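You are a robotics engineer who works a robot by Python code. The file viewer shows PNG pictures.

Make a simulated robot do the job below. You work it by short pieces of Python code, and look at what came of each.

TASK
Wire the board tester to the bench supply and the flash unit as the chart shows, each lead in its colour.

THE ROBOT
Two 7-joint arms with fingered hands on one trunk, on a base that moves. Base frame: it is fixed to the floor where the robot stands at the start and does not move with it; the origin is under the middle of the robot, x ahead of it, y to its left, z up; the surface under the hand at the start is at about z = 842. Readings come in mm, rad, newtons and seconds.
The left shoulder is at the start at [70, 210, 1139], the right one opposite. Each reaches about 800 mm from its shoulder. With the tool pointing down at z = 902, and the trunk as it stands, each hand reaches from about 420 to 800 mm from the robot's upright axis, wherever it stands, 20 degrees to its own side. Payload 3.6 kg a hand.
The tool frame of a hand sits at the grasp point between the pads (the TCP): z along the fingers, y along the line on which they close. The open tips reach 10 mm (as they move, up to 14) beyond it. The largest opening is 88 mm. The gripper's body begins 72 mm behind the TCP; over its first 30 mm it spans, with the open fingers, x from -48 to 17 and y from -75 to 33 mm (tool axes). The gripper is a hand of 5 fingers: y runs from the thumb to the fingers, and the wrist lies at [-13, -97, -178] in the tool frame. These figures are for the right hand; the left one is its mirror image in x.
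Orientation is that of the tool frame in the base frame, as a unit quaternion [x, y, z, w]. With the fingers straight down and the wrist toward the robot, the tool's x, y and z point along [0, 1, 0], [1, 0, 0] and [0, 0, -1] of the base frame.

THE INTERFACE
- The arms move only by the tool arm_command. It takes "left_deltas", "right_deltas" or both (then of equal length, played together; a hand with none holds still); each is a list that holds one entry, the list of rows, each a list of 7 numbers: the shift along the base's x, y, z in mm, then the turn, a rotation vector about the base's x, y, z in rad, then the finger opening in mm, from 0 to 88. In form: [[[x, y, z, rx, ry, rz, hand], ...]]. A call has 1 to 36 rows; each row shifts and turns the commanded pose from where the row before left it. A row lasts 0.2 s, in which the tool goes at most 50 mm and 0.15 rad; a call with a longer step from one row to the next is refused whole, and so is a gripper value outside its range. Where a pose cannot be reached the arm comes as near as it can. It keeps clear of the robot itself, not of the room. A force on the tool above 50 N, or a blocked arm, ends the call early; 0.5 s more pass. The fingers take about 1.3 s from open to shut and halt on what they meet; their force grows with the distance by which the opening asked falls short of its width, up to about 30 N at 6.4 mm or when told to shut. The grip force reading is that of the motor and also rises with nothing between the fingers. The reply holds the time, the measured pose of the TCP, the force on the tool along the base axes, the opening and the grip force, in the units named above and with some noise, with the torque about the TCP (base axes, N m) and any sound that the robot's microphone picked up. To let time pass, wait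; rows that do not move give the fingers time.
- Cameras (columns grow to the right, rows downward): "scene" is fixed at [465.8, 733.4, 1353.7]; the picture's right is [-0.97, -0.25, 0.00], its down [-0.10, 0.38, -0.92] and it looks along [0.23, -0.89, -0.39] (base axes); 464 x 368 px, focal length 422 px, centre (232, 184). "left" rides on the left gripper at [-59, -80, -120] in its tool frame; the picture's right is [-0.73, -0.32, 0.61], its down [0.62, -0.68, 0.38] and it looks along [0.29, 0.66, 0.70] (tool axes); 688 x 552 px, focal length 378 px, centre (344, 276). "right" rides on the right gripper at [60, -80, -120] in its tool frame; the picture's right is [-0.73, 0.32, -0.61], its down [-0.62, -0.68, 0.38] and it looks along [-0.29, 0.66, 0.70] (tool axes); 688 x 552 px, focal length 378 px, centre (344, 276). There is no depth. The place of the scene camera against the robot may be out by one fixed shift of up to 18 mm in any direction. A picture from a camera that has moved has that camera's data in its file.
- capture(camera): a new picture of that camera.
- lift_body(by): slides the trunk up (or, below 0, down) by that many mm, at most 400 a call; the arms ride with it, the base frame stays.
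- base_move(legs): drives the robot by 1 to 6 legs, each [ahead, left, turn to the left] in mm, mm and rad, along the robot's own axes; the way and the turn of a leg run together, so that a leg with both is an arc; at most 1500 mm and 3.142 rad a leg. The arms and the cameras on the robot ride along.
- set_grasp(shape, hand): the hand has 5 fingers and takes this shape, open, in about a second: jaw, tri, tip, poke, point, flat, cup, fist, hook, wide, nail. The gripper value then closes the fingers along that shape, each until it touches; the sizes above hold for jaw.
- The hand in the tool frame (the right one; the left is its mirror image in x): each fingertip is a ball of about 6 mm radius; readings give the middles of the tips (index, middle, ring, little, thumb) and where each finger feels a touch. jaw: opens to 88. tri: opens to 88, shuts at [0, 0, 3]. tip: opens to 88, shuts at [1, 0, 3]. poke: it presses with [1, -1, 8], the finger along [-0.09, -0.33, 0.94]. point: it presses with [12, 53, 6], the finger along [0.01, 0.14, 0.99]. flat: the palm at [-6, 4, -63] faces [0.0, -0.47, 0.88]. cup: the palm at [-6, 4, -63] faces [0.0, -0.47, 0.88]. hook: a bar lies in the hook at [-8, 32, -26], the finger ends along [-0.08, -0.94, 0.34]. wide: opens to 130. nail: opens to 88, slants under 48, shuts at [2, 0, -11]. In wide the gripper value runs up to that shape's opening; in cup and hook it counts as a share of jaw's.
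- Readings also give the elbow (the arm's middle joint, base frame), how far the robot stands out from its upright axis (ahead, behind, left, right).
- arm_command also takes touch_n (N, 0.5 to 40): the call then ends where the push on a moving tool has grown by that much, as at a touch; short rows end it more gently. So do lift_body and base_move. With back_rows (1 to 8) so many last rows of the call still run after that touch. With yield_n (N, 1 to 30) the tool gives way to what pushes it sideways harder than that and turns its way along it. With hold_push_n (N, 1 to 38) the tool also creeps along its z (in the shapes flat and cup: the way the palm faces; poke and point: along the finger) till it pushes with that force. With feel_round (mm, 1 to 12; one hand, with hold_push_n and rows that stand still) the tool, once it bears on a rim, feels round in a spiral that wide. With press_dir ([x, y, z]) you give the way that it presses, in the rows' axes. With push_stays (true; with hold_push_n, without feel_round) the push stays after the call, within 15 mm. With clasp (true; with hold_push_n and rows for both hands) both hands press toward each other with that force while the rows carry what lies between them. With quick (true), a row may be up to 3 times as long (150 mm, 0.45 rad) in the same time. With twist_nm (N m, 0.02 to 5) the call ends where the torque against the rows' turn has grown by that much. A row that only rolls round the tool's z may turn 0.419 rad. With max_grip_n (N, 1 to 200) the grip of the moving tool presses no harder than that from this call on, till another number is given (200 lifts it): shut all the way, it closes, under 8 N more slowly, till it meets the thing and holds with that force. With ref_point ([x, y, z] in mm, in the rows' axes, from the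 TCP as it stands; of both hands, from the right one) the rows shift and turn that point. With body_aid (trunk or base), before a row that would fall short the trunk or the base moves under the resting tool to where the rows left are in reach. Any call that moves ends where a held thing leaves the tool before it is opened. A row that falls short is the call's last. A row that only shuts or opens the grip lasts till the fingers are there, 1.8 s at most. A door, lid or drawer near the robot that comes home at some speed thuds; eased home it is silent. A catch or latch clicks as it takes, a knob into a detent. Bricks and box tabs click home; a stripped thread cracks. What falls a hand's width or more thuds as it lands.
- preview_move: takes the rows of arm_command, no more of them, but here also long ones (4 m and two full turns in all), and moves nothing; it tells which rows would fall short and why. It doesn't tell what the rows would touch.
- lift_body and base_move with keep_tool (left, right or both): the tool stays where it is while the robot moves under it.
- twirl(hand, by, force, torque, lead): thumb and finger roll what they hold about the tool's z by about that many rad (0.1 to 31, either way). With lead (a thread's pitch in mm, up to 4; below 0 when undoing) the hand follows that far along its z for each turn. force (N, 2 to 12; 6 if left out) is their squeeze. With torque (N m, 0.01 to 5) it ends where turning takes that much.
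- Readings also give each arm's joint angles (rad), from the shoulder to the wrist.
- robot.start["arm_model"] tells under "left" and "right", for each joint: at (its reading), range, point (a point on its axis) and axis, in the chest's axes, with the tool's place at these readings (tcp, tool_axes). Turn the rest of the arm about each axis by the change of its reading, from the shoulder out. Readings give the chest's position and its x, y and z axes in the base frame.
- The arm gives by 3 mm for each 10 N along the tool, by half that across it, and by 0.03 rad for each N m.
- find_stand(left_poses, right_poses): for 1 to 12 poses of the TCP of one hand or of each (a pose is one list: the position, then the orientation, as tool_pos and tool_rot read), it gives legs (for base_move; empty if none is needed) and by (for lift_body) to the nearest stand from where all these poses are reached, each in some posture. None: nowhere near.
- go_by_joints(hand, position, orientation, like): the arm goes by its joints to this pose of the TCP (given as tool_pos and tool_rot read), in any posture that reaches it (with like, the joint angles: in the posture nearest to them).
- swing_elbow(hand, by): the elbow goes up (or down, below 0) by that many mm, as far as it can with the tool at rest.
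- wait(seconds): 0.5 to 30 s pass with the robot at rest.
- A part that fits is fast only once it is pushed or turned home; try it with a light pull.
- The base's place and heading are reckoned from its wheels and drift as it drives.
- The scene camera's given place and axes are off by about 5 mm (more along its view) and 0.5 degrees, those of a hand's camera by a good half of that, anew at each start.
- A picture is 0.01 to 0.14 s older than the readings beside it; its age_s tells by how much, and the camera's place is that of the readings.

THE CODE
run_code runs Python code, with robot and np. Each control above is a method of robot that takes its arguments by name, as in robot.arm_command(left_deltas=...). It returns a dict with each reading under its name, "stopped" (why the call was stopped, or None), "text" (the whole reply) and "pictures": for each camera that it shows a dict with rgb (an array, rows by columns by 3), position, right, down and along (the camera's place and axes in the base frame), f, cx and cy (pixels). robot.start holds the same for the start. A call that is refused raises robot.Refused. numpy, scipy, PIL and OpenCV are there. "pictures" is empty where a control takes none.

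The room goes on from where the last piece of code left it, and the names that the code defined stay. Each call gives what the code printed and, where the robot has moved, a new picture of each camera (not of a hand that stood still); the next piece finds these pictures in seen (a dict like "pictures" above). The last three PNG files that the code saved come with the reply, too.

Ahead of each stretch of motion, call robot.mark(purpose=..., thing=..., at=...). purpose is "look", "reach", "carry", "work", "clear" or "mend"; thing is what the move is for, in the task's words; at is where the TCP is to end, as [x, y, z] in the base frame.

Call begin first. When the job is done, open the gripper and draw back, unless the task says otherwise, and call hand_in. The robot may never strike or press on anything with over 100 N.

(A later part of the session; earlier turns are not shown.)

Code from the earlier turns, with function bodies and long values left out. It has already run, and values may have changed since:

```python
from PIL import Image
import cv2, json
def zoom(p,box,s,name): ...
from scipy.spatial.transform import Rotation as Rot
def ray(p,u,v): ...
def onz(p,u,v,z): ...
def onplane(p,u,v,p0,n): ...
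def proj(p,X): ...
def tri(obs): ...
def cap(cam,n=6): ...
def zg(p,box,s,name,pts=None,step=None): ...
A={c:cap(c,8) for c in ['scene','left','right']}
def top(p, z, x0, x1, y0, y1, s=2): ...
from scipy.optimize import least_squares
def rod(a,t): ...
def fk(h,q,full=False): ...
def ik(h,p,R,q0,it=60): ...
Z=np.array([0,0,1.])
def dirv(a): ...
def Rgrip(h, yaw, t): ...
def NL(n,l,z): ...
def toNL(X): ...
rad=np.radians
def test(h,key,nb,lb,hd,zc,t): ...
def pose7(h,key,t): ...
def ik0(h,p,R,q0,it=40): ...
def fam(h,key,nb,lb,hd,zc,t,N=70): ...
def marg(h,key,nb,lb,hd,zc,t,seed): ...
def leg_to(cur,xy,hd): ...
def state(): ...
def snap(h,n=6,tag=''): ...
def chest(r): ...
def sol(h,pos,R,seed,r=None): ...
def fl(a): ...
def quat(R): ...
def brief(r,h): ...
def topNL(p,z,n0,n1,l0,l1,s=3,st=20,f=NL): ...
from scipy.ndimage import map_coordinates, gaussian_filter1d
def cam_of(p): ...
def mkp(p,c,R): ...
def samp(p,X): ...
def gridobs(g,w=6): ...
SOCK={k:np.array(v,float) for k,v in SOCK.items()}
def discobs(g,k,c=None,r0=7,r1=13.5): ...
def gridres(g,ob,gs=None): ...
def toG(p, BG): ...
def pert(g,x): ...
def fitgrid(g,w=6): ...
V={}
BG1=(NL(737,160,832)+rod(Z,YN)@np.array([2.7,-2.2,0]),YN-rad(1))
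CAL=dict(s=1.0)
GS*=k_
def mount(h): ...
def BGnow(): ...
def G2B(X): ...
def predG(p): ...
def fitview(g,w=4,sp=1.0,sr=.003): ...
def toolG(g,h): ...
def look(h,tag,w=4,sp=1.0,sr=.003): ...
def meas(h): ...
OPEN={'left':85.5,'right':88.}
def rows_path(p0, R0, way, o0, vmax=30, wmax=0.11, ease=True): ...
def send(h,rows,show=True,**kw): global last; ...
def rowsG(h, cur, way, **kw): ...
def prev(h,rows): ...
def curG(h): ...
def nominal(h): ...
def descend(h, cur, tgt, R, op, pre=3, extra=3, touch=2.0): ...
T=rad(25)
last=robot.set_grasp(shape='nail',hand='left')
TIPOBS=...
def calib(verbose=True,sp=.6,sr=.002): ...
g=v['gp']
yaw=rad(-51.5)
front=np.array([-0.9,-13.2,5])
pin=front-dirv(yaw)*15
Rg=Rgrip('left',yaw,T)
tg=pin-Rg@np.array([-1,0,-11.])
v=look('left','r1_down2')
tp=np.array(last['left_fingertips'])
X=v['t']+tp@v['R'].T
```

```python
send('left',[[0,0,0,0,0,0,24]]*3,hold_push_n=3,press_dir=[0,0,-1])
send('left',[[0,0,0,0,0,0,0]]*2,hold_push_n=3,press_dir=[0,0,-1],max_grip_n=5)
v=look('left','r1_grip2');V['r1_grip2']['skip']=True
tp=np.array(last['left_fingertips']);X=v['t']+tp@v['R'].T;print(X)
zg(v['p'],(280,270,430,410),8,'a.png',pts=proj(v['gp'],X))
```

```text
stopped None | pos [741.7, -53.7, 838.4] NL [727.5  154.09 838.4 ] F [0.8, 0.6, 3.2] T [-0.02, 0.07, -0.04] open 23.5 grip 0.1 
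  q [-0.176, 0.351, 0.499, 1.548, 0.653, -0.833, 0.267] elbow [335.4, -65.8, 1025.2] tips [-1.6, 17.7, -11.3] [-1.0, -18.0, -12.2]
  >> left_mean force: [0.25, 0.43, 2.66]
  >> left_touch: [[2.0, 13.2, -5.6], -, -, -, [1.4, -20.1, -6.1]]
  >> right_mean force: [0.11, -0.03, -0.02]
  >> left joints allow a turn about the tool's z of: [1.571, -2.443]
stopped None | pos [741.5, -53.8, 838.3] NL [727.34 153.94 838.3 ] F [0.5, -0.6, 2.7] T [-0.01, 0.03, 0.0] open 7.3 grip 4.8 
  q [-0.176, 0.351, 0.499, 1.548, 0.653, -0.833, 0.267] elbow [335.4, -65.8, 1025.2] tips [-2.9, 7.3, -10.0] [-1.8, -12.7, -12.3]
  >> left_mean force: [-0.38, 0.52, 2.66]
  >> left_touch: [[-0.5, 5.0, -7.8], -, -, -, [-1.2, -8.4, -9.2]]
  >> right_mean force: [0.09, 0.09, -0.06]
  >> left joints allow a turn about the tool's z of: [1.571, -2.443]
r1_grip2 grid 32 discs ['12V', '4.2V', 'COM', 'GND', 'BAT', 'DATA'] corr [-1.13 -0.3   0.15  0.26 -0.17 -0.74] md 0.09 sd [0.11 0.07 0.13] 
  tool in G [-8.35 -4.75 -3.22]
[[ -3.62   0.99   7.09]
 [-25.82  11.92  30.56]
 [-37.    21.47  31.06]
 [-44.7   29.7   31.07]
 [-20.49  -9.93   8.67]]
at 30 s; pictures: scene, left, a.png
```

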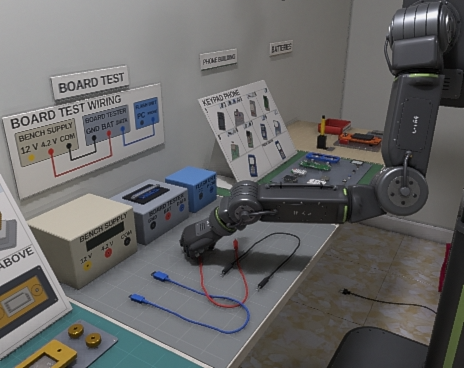

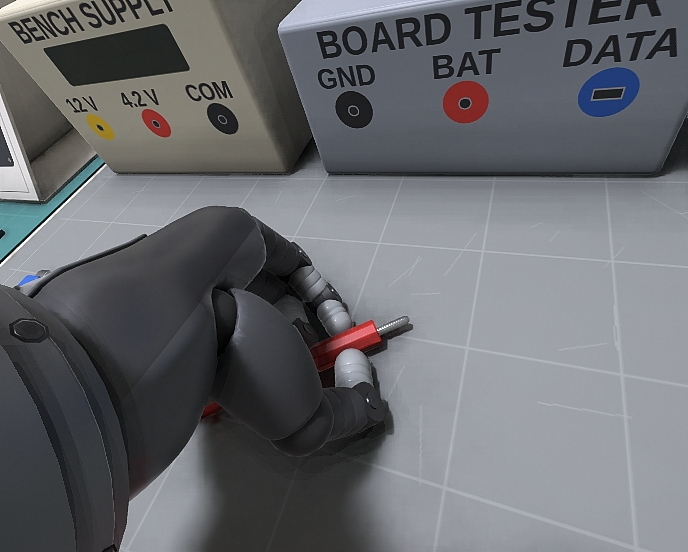

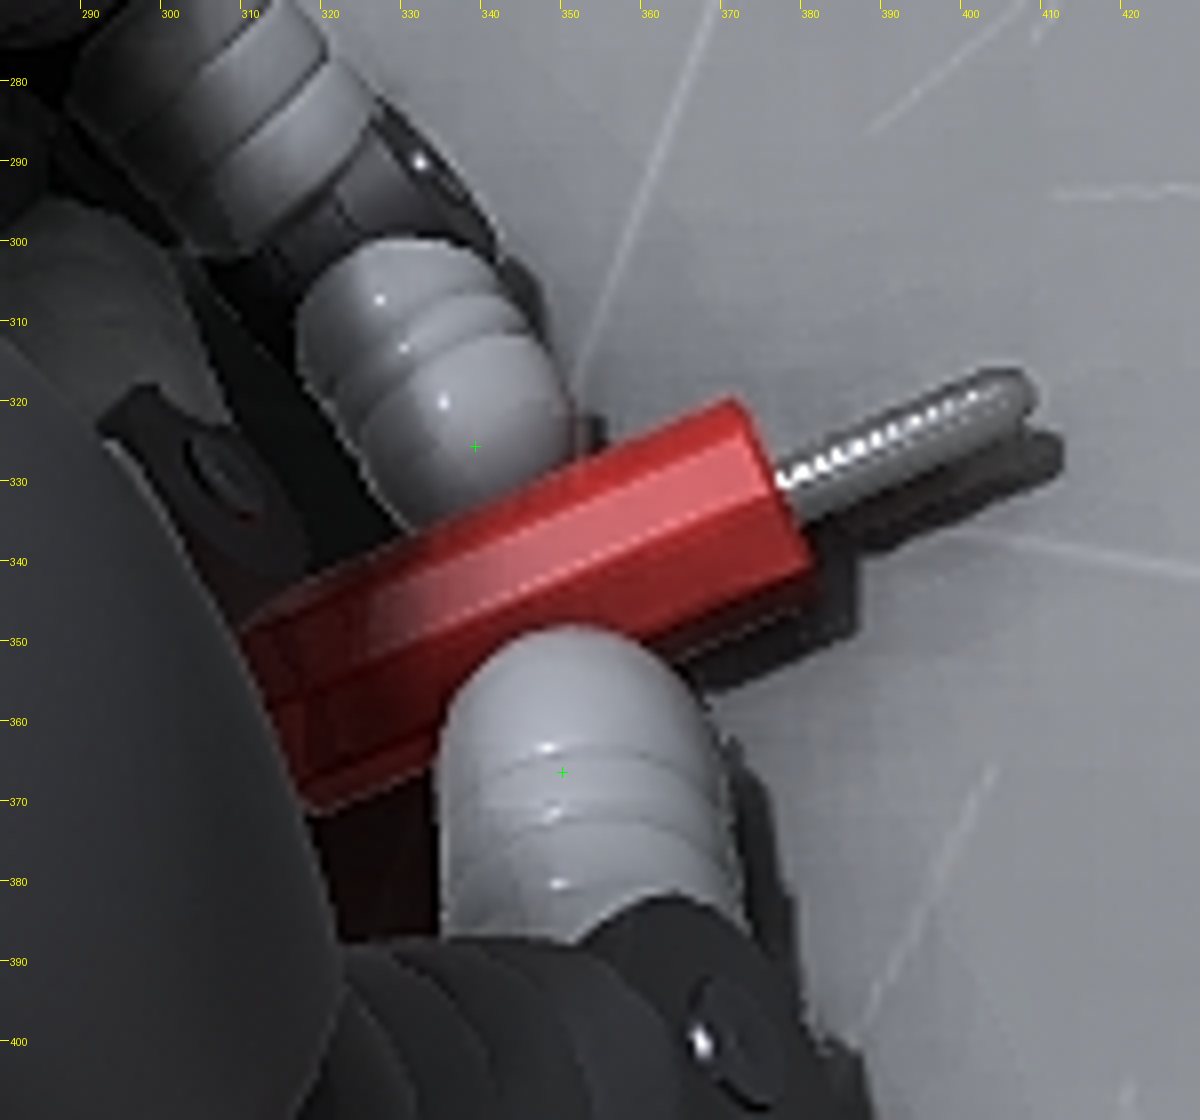

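```python
send('left',[[0,0,0,0,0,0,0]]*3,hold_push_n=3,press_dir=[0,0,-1],max_grip_n=12)
va=look('left','r1_grip3');va['skip']=True
zg(va['p'],(280,270,430,410),6,'a.png')
tp=np.array(last['left_fingertips'])
if tp[0,1]-tp[4,1]>16:
    robot.mark(purpose='carry',thing='red lead, first plug to 4.2 V',at=fl(G2B(SOCK['4.2V']-[20,0,0])))
    send('left',[[0,0,4,0,0,0,0],[0,0,8,0,0,0,0],[0,0,8,0,0,0,0],[0,0,8,0,0,0,0]])
    v=look('left','r1_lift')
    zg(v['p'],(280,270,430,410),6,'b.png')
```

```text
stopped None | pos [741.9, -55.0, 836.7] NL [728.05 152.9  836.7 ] F [-0.3, 0.8, 3.2] T [0.01, 0.02, 0.01] open 6.8 grip 12.1 
  q [-0.176, 0.349, 0.497, 1.545, 0.653, -0.829, 0.265] elbow [334.0, -62.9, 1026.8] tips [-4.5, 7.4, -11.4] [-2.7, -11.7, -13.1]
  >> left_mean force: [0.08, 0.29, 2.4]
  >> left_touch: [[-2.7, 3.7, -9.7], -, -, -, [-1.9, -7.9, -10.9]]
  >> right_mean force: [-0.2, 0.19, 0.02]
  >> left joints allow a turn about the tool's z of: [1.571, -2.443]
r1_grip3 grid 33 discs ['12V', '4.2V', 'COM', 'GND', 'BAT', 'DATA'] corr [-0.52 -1.07  1.2   0.41  0.99  0.46] md 0.09 sd [0.11 0.07 0.13] 
  tool in G [-8.58 -5.03 -4.1 ]
stopped None | pos [739.8, -53.6, 864.2] NL [725.65 153.66 864.2 ] F [-0.3, -0.1, 0.3] T [0.01, 0.01, 0.02] open 5.3 grip 5.6 
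  q [-0.194, 0.361, 0.522, 1.635, 0.648, -0.906, 0.314] elbow [332.0, -59.2, 1025.1] tips [-3.1, 6.9, -8.9] [-3.5, -12.1, -11.9]
  >> left_touch: [[-3.4, 3.5, -10.3], -, -, -, [-2.2, -7.0, -11.0]]
  >> left joints allow a turn about the tool's z of: [1.571, -0.698]
r1_lift grid 25 discs ['12V', '4.2V', 'COM', 'GND', 'BAT', 'DATA'] corr [-0.45  0.34  0.56  1.28 -0.44 -0.55] md 0.06 sd [0.18 0.09 0.19] 
  tool in G [-9.02 -4.64 22.35]
at 32 s; pictures: scene, left, a.png, b.png
```

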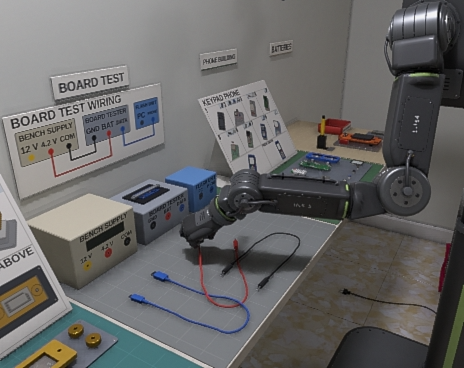

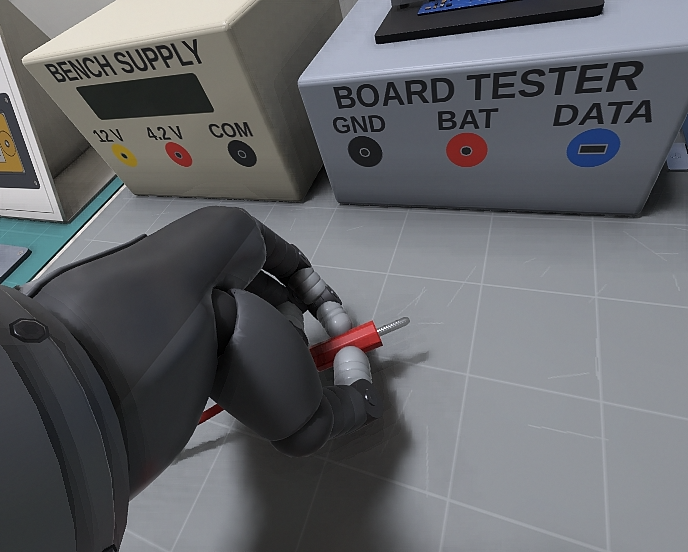

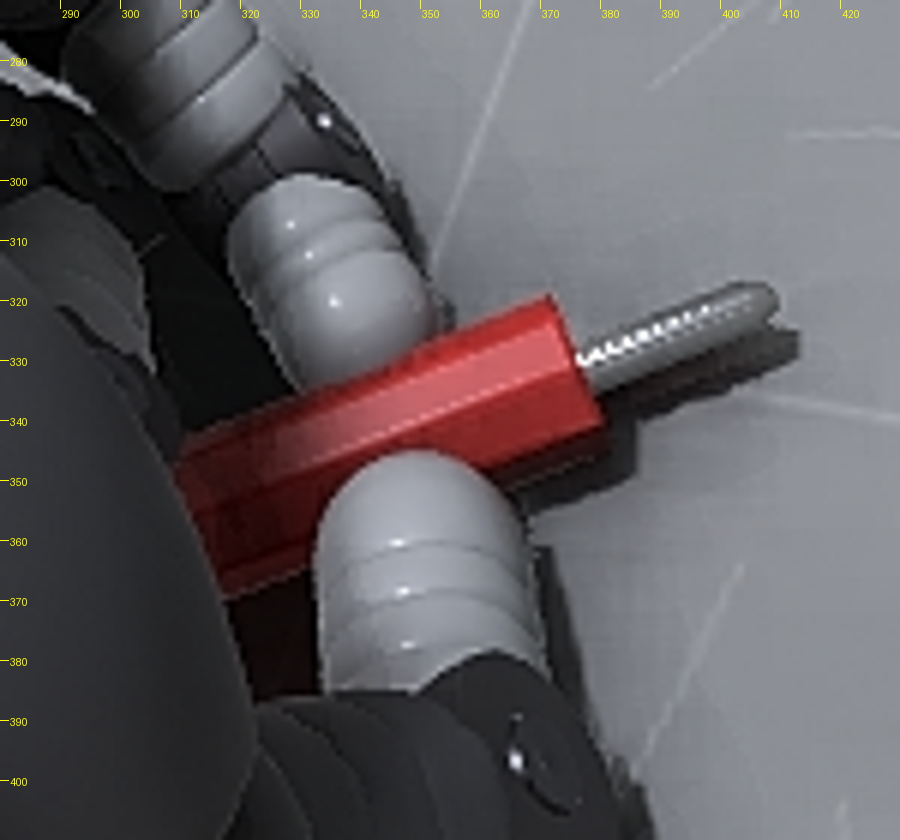

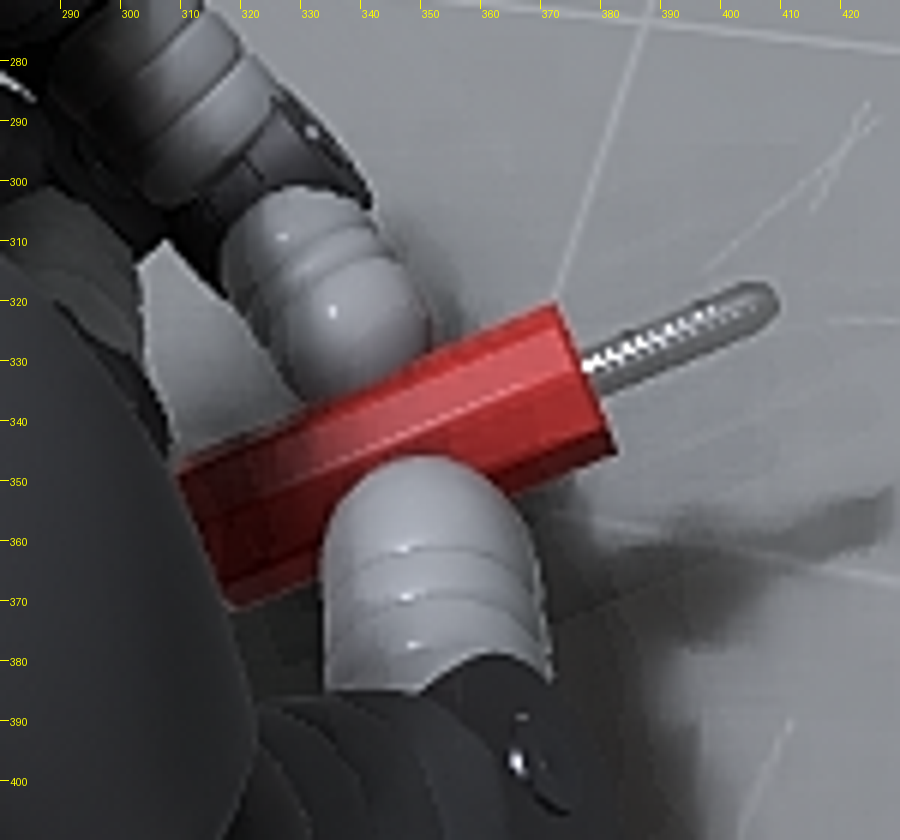

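```python
def camT(v):  # camera in tool frame
    c,R=mount(v['h']);return mkp(v['p'],c,R)
def edge_along(p,uv,nrm,w=3.0,fn=None):
    # strongest colour edge along nrm through uv
    s=np.arange(-w-1,w+1.01,.1);P=uv[:,None,:]+s[None,:,None]*nrm[:,None,:]-.5
    v=cv2.remap(p['rgb'].astype(np.float32),P[...,0].astype(np.float32),P[...,1].astype(np.float32),cv2.INTER_CUBIC)
    return s,v
def redness(v): return (v[...,0]-.5*(v[...,1]+v[...,2]))/(v.sum(-1)+20)
ga=va['gp']
tipA=onz(ga,280+779/6,270+296/6,4.9);frA=onz(ga,280+582/6,270+378/6,4.9)
print(tipA,frA,np.linalg.norm(tipA-frA),np.degrees(np.arctan2(*(tipA-frA)[1::-1])))
ta,Ra=toolG(ga,'left');tipT=Ra.T@(tipA-ta);frT=Ra.T@(frA-ta);print('tool',tipT,frT,(tipT-frT)/np.linalg.norm(tipT-frT))
zg(va['p'],(360,305,420,355),16,'a.png');zg(v['p'],(360,305,420,355),16,'b.png')
sc=cap('scene');zg(sc,(170,215,230,275),14,'c.png')
def align(h,dT,yaw=0.,roll=0.):
    # tool rotation in G that lays the tool-frame direction dT along yaw, closing axis level
    d=dT/np.linalg.norm(dT);y=np.array([0,1.,0]);y=y-d*(d@y);y/=np.linalg.norm(y)
    sg=1 if h=='left' else -1
    D=dirv(yaw);Y=rod(D,roll)@(dirv(yaw+np.pi/2)*sg)
    return np.stack([D,Y,np.cross(D,Y)],1)@np.stack([d,y,np.cross(d,y)],1).T
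dT=(tipT-frT);Ri=align('left',dT)
tgt=SOCK['4.2V']-[20,0,0]-Ri@tipT
Rm=lambda f:Rot.from_rotvec(Rot.from_matrix(Ri@v['R'].T).as_rotvec()*f).as_matrix()@v['R']
rows=rowsG('left',(v['t'],v['R']),[([8,70,85],Rm(.5),0),([36,168,72],Rm(.95),0),(tgt,Ri,0)],vmax=22)
print(tgt,len(rows));prev('left',rows);
```

```text
[  5.02 -26.65   4.9 ] [ -3.52 -15.21   4.9 ] 14.27558146936893 -53.249703305822706
tool [-26.87  -2.75   2.52] [-13.91  -2.3   -3.45] [-0.91 -0.03  0.42]
[ 55.7  162.23  32.89] 13
preview: every row is in reach
left fingertips at the last pose, as now bent (base frame): [[853.0, 94.0, 884.0], [826.0, 92.0, 915.0], [811.0, 94.0, 915.0], [801.0, 96.0, 914.0], [847.0, 75.0, 886.0]]
at 32 s; pictures: scene, a.png, b.png, c.png
```

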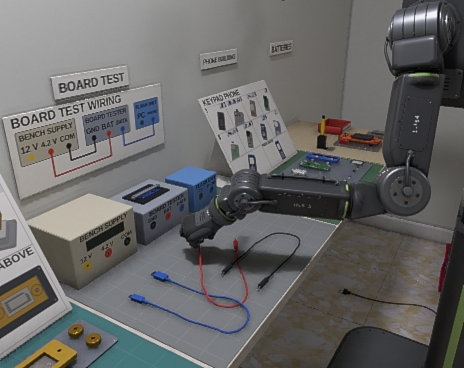

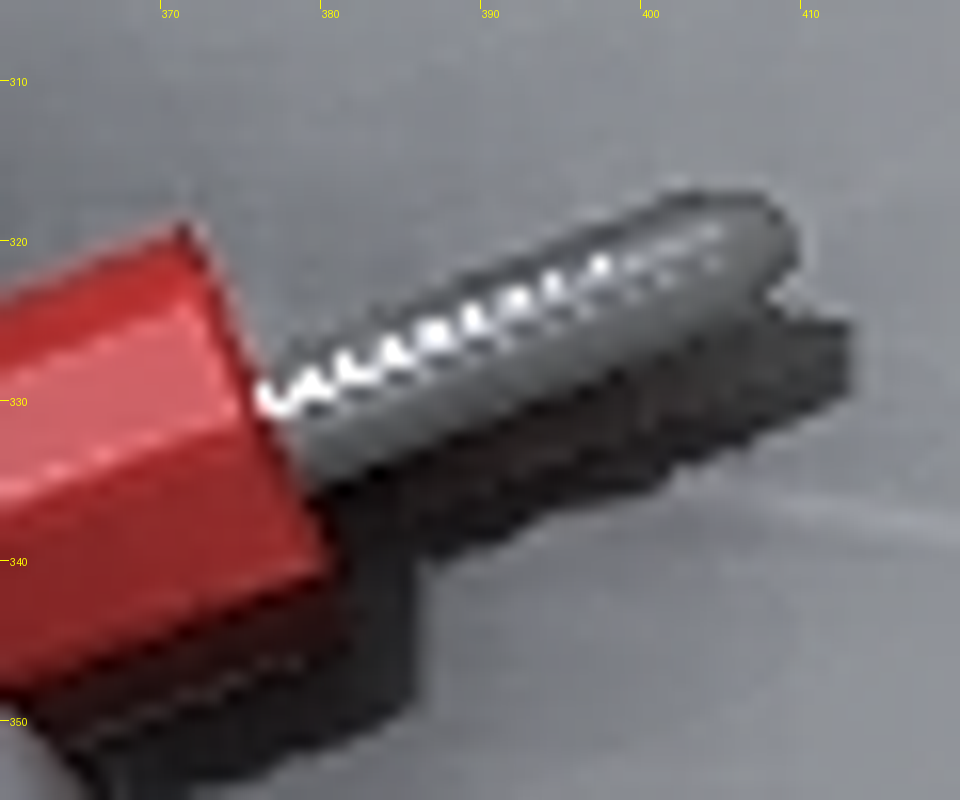

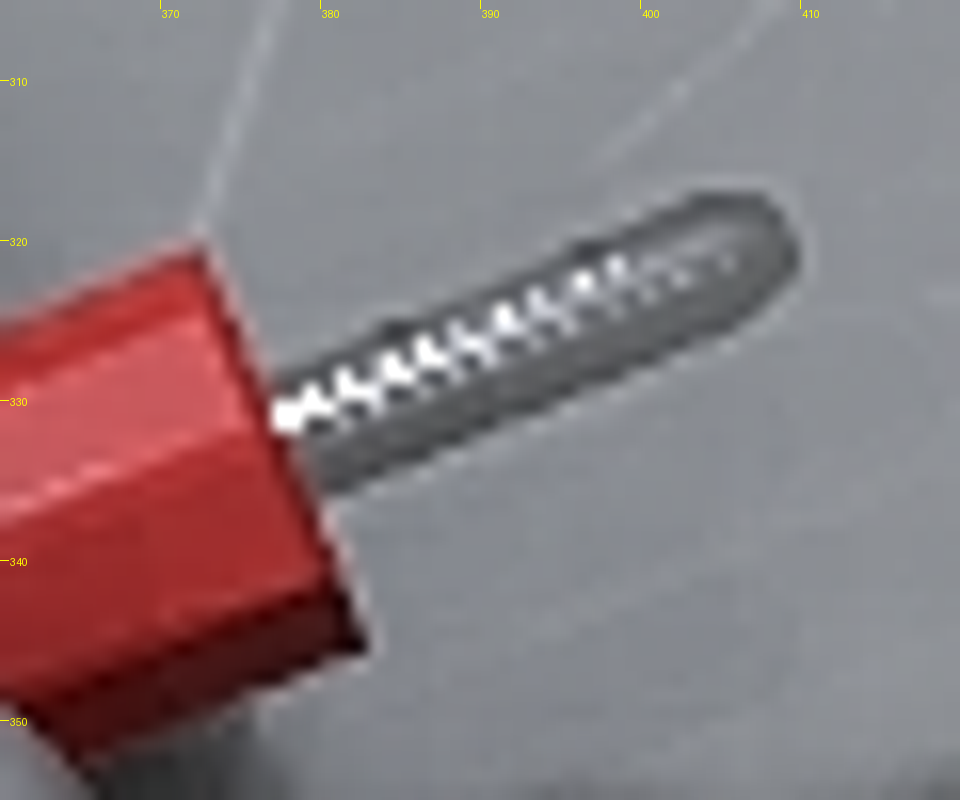

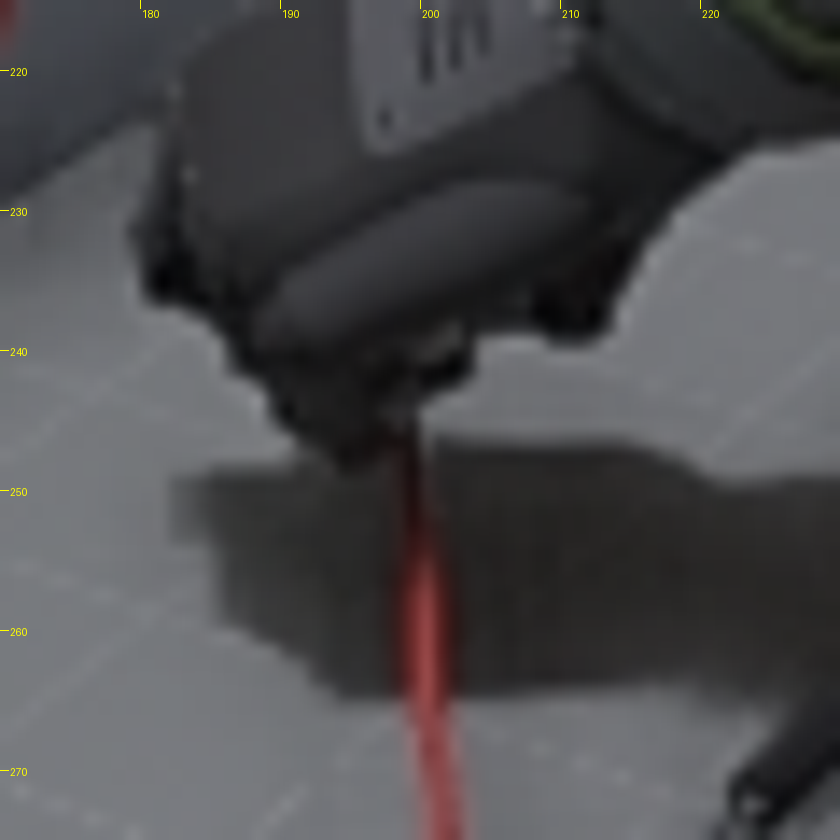

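```python
send('left',rows)
v=look('left','r1_pre')
zg(v['p'],(280,240,480,400),6,'a.png',pts=[proj(camT(v),tipT),proj(camT(v),frT),proj(v['gp'],SOCK['4.2V'])])
zg(v['p'],(360,305,420,355),16,'b.png',pts=[proj(camT(v),tipT),proj(camT(v),frT)])
sc=cap('scene');zg(sc,(80,200,280,340),6,'c.png',pts=[proj(V['S']['g'],v['t']+v['R']@tipT)])
```

```text
stopped None | pos [853.0, 86.4, 874.3] NL [795.58 319.56 874.3 ] F [-0.2, 0.7, -0.4] T [0.02, 0.02, -0.03] open 4.3 grip 5.3 
  q [0.367, 0.372, 0.654, 1.073, -0.283, -0.888, 1.154] elbow [470.2, -102.8, 1056.5] tips [-2.7, 6.2, -9.6] [-2.5, -11.8, -10.7]
  >> left_touch: [[-3.9, 2.8, -8.8], -, -, -, [-1.4, -8.5, -8.6]]
  >> left joints allow a turn about the tool's z of: [0.873, -0.873]
r1_pre grid 2 discs ['4.2V', 'COM'] corr [-0.15 -1.62  0.14  6.18  0.9  -2.43] md 0.03 sd [0.42 0.33 0.39] 
  tool in G [ 57.24 161.86  33.49]
at 36 s; pictures: scene, left, a.png, b.png, c.png
```

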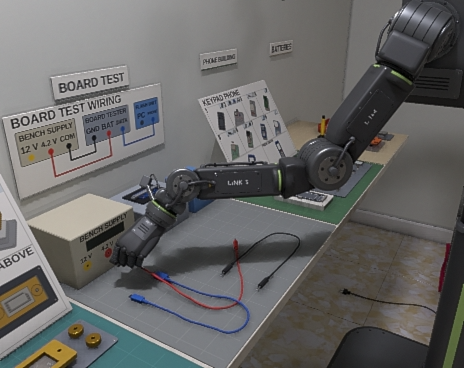

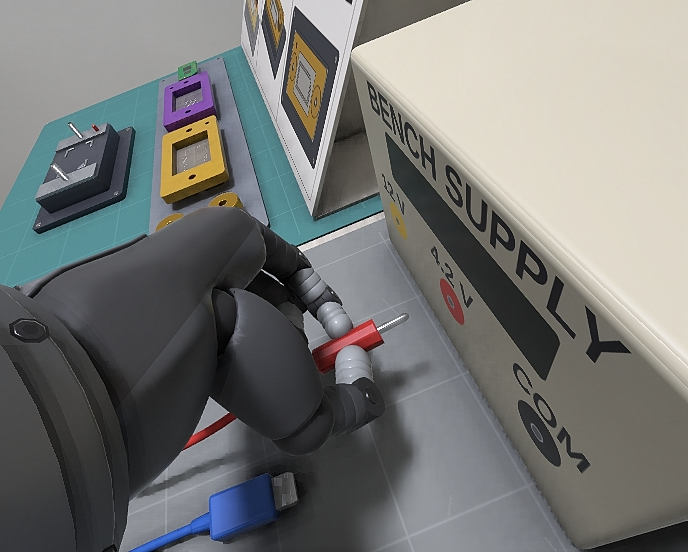

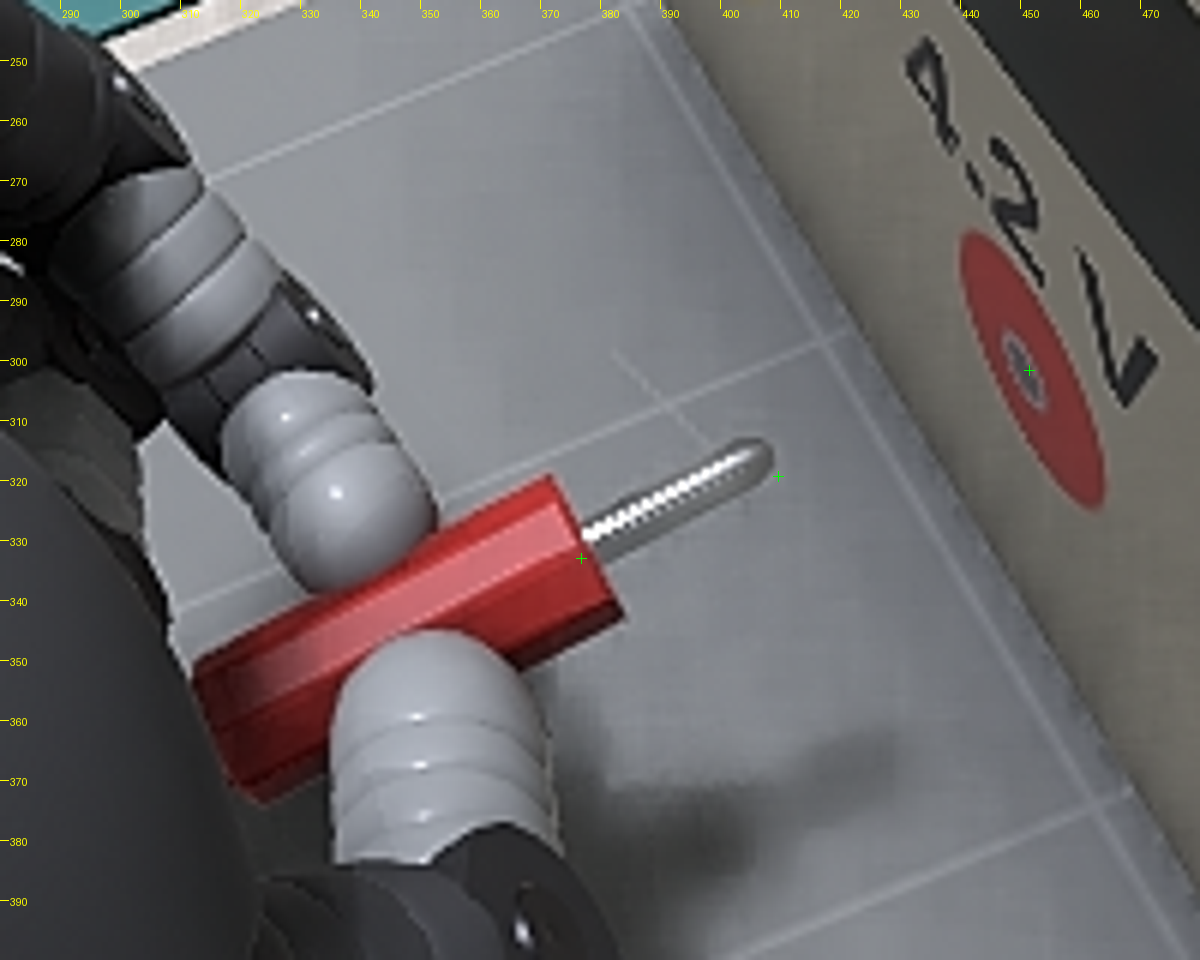

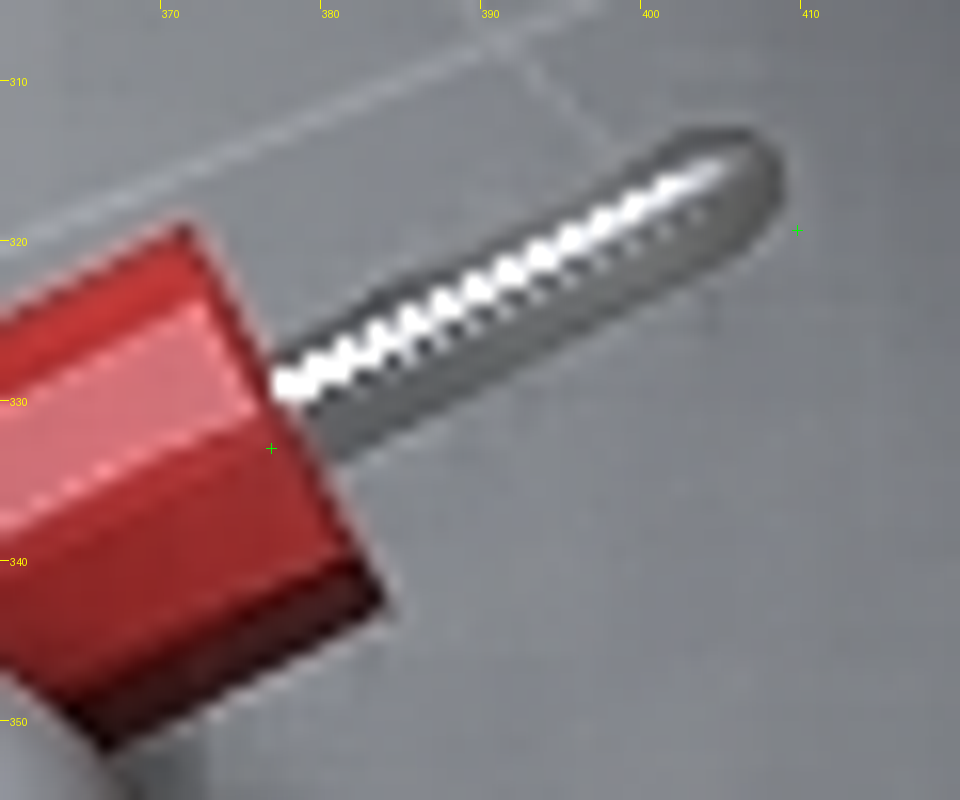

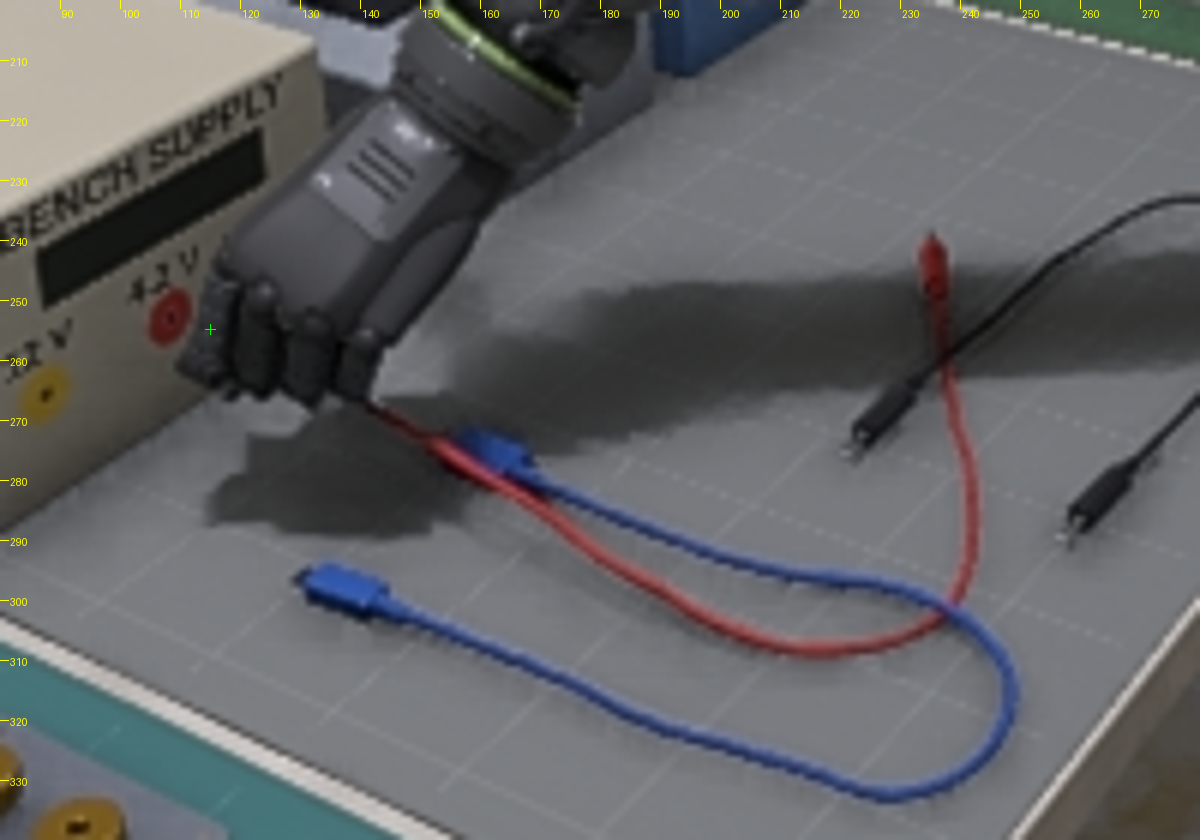

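```python
def rect(p,o,ang,a0,a1,b0,b1,s=10):
    # picture turned so that the plug runs left to right
    e=np.array([np.cos(ang),-np.sin(ang)]);n=np.array([np.sin(ang),np.cos(ang)])
    a=np.arange(a0,a1,1/s);b=np.arange(b0,b1,1/s)
    P=np.array(o)+a[None,:,None]*e+b[:,None,None]*n-.5
    return a,b,cv2.remap(p['rgb'].astype(np.float32),P[...,0].astype(np.float32),P[...,1].astype(np.float32),cv2.INTER_CUBIC),e,n
ims=[]
for tag,o,ang in [('r1_down2',(376.5,332),22.5),('r1_grip3',(377,333),19),('r1_lift',(377.5,333),21),('r1_pre',(378,330.8),26.3)]:
    a,b,im,e,n=rect(V[tag]['p'],o,rad(ang),-75,40,-16,16);ims.append(im)
    ch=im[...,0]-im[...,1]
    out=[]
    for bb in np.arange(-11,11.1,1.5):
        i=np.argmin(abs(b-bb));pr=ch[i];ins=pr[(a>-6)&(a<-3)].mean();bg=pr[(a>3)&(a<6)].mean()
        m=(a>-3)&(a<3);out.append(-3+((pr[m]-bg)/(ins-bg)).sum()/10)
    print(tag,np.array(out))
Image.fromarray(np.clip(np.concatenate(ims,0),0,255).astype(np.uint8)).save('a.png')
```

```text
r1_down2 [0.36 0.65 0.78 0.85 0.89 0.5  0.67 0.72 0.89 1.04 1.13 1.14 1.16 0.87 0.78]
r1_grip3 [0.17 0.4  0.39 0.48 0.62 0.04 0.07 0.32 0.47 0.56 0.72 1.   1.12 1.18 1.  ]
r1_lift [-0.08  0.17  0.36  0.34  0.39  0.5  -0.15  0.26  0.35  0.34  0.4   0.43  0.57  0.57  0.45]
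r1_pre [-0.34 -0.09  0.21  0.31  0.27  0.3  -0.44 -0.42 -0.2  -0.05  0.02  0.03  0.05  0.13  0.13]
at 36 s; pictures: a.png
```

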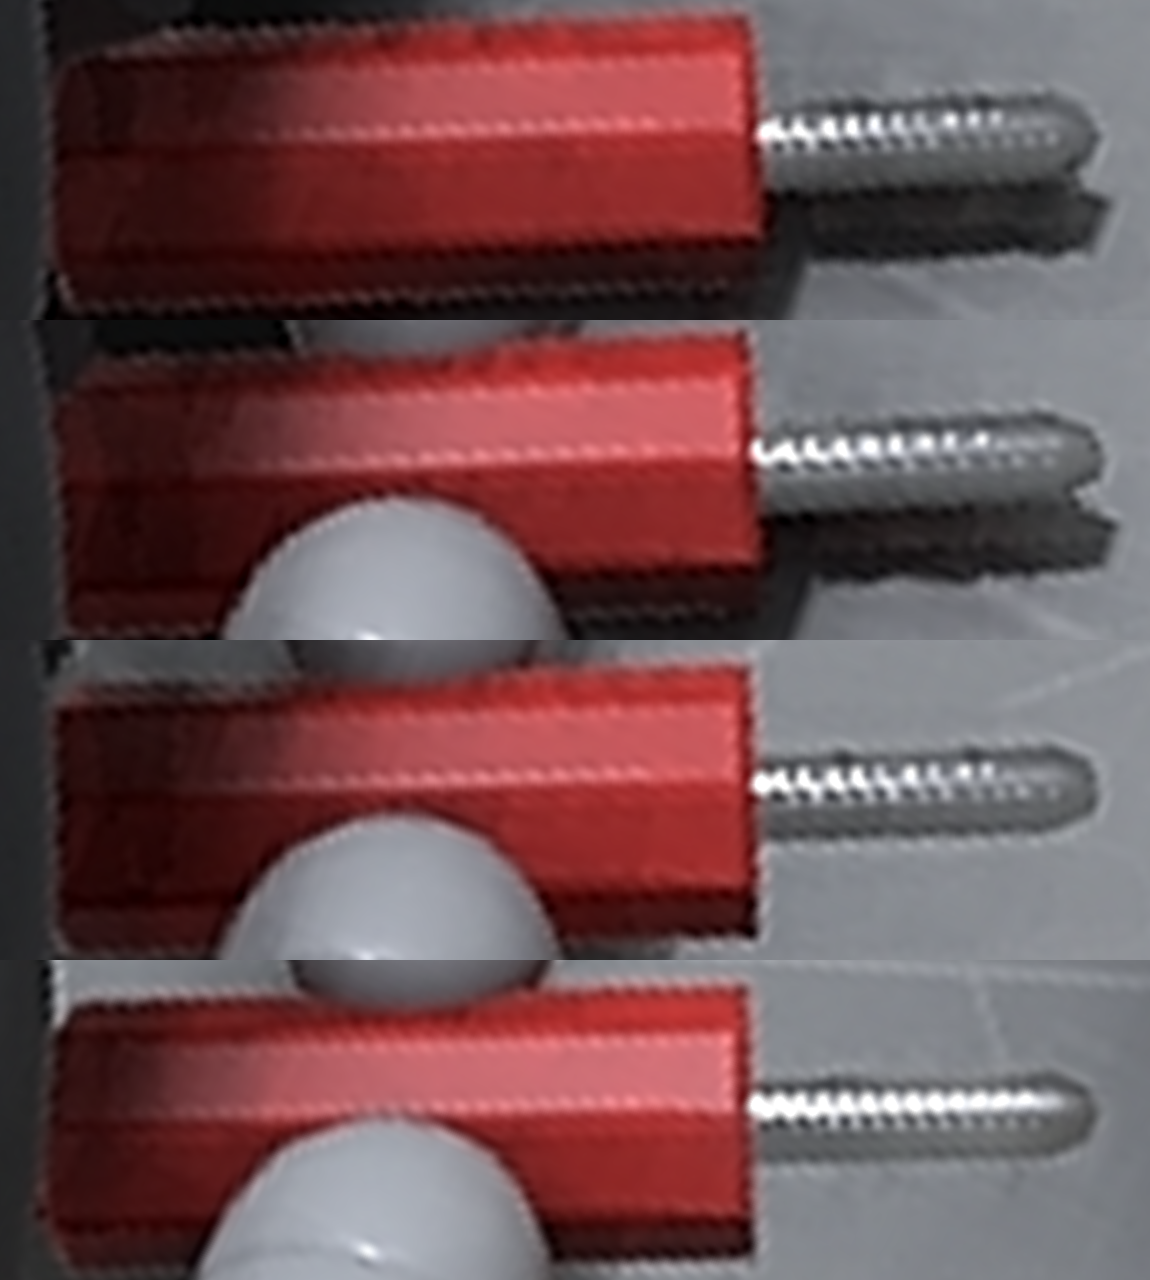

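```python
def gridobs(g,w=6):
    obs=[];off=np.arange(-w-3,w+3.01,.2);al=np.arange(-5,5.1,.4)
    for ax in (0,1):
        for i in (range(-4,2) if ax==0 else range(-5,6)):
            ms=(np.arange(-5,5)[:,None]+np.array([.2,.5,.8])).ravel()*GS
            if ax==1: ms=ms[(ms>-230)&(ms<92)]
            for m in ms:
                c0=np.zeros(3);c0[ax]=i*GS;c0[1-ax]=m
                if (c0-g['position'])@g['along']<30: continue
                uv=proj(g,c0)
                if not(0<uv[0]<g['rgb'].shape[1] and 0<uv[1]<g['rgb'].shape[0]): continue
                X=np.zeros((len(off),len(al),3));X[...,ax]=i*GS+off[:,None];X[...,1-ax]=m+al[None,:]
                v,ok=samp(g,X)
                if not ok.all(): continue
                y=v.mean(-1);md=np.median(y)
                if (v.max(-1)-v.min(-1)).max()>30 or y.min()<0.7*md or md<45 or y.max()>1.45*md: continue
                hp=lambda pr:gaussian_filter1d(pr,2.5,mode='nearest')-gaussian_filter1d(pr,7,mode='nearest')
                d=hp(y.mean(1));k=15+np.argmax(d[15:-15])
                if d[k]<1.2 or k in(15,len(d)-16): continue
                hs=[hp(y[:,s].mean(1)) for s in (slice(0,13),slice(13,None))]
                if min(h[k] for h in hs)<0.6*d[k]: continue
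                if max(d[max(k-9,0)],d[min(k+9,len(d)-1)])>0.1*d[k]: continue
                dk=.5*(d[k-1]-d[k+1])/(d[k-1]-2*d[k]+d[k+1])
                Xm=c0.copy();Xm[ax]+=off[k]+dk*.2
                obs.append((ax,i,m,*proj(g,Xm)))
    return np.array(obs).reshape(-1,5)
def refit(tag,w=4,sp=1.0,sr=.003):
    v=V[tag];v.update(fitview(predG(v['p']),w,sp,sr));v['t'],v['R']=toolG(v['gp'],v['h'])
    print(tag,'grid',len(v['ob']),'discs',list(v['ds']),'corr',v['x']*[1,1,1,1e3,1e3,1e3],'md %.2f'%v['md'],'sd',np.sqrt(np.diag(v['covp']))[:3],'\n  tool in G',v['t']);return v
v=refit('r1_pre')
print({k:(d['c'],d['r'],d['inl']) for k,d in v['ds'].items()})
zg(v['p'],(300,150,688,552),3,'a.png',pts=np.r_[v['ob'][:,3:],[proj(v['gp'],SOCK[k]) for k in('12V','4.2V','COM')]])
def at_dist(cm,uv,X):
    o,d=ray(cm,*uv);return o+d*np.linalg.norm(X-o)
cm=camT(v);tip2=at_dist(cm,(408.7,314.9),tipT);fr2=at_dist(cm,(378.1,330.9),frT)
d2=v['R']@(tip2-fr2);print(tip2,fr2,'yaw',np.degrees(np.arctan2(d2[1],d2[0])),'pitch',np.degrees(np.arcsin(d2[2]/np.linalg.norm(d2))),'tip-socket',v['t']+v['R']@tip2-SOCK['4.2V'])
```

```text
r1_pre grid 8 discs ['4.2V', 'COM'] corr [-0.14 -1.64  0.12  6.33  0.9  -2.29] md 0.03 sd [0.4  0.23 0.27] 
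  tool in G [ 57.25 161.86  33.49]
{'4.2V': (array([101.23, 160.31,  41.86]), np.float64(10.128598635254214), 60), 'COM': (array([101.23, 105.41,  41.87]), np.float64(10.189802262247904), 70)}
[-27.6   -1.24   1.78] [-14.74  -1.81  -3.44] yaw 3.918824962305289 pitch 2.8787229243923274 tip-socket [-18.19   0.99   1.67]
at 36 s; pictures: a.png
```

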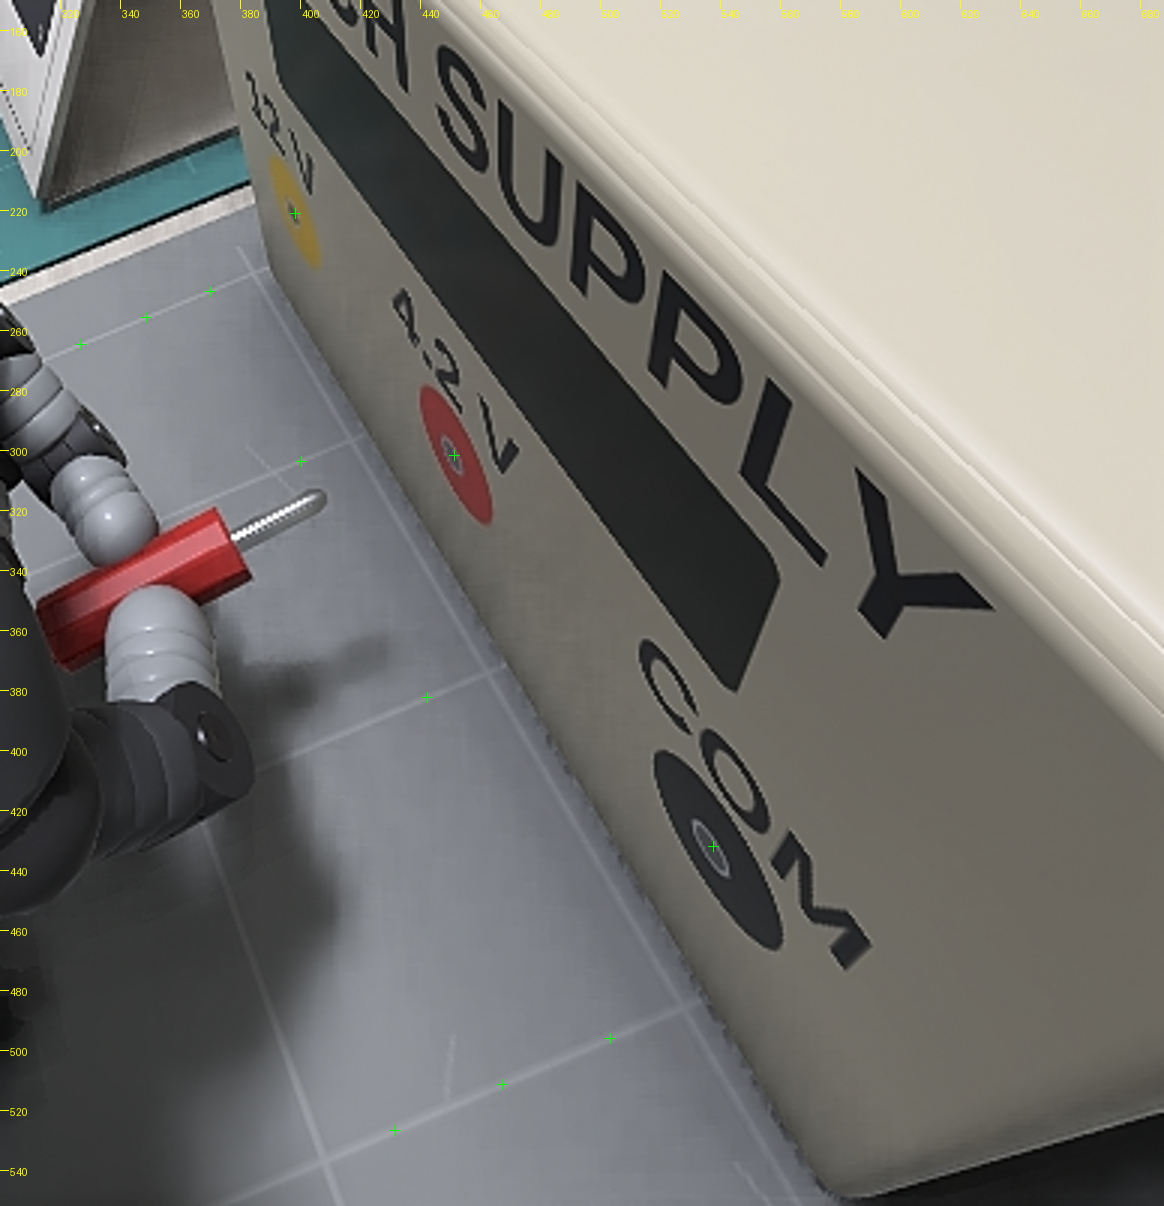

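```python
def minrot(a,b):
    a=a/np.linalg.norm(a);b=b/np.linalg.norm(b);c=np.cross(a,b);s=np.linalg.norm(c)
    return np.eye(3) if s<1e-9 else rod(c/s,np.arctan2(s,a@b))
X_=np.array([1.,0,0])
tipT,frT=tip2,fr2
Ri=minrot(v['R']@(tipT-frT),X_)@v['R']
tgt=SOCK['4.2V']-[3,0,0]-Ri@tipT
robot.mark(purpose='work',thing='red plug into 4.2 V',at=fl(G2B(tgt+[17,0,0])))
send('left',rowsG('left',(v['t'],v['R']),[(tgt,Ri,0)],vmax=6,wmax=.04))
v=look('left','r1_pre2')
print('tip-socket',v['t']+v['R']@tipT-SOCK['4.2V'])
zg(v['p'],(360,285,440,355),14,'b.png',pts=[proj(camT(v),tipT),proj(camT(v),frT),proj(v['gp'],SOCK['4.2V'])])
```

```text
stopped None | pos [867.2, 82.7, 873.2] NL [810.25 319.94 873.2 ] F [-0.1, -0.2, 0.0] T [0.0, 0.01, 0.02] open 4.1 grip 5.5 
  q [0.431, 0.414, 0.607, 0.967, -0.265, -0.88, 1.089] elbow [489.3, -95.1, 1068.6] tips [-2.7, 6.2, -9.6] [-2.5, -11.8, -10.7]
  >> left_touch: [[-3.1, 2.5, -9.0], -, -, -, [-3.3, -7.8, -8.8]]
  >> left joints allow a turn about the tool's z of: [0.873, -0.698]
r1_pre2 grid 9 discs ['4.2V', 'COM'] corr [ 0.92 -2.57  0.37  4.39 -0.    1.01] md 0.02 sd [0.32 0.19 0.21] 
  tool in G [ 72.26 162.71  32.42]
tip-socket [-2.75  0.12 -0.85]
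at 37 s; pictures: scene, left, b.png
```

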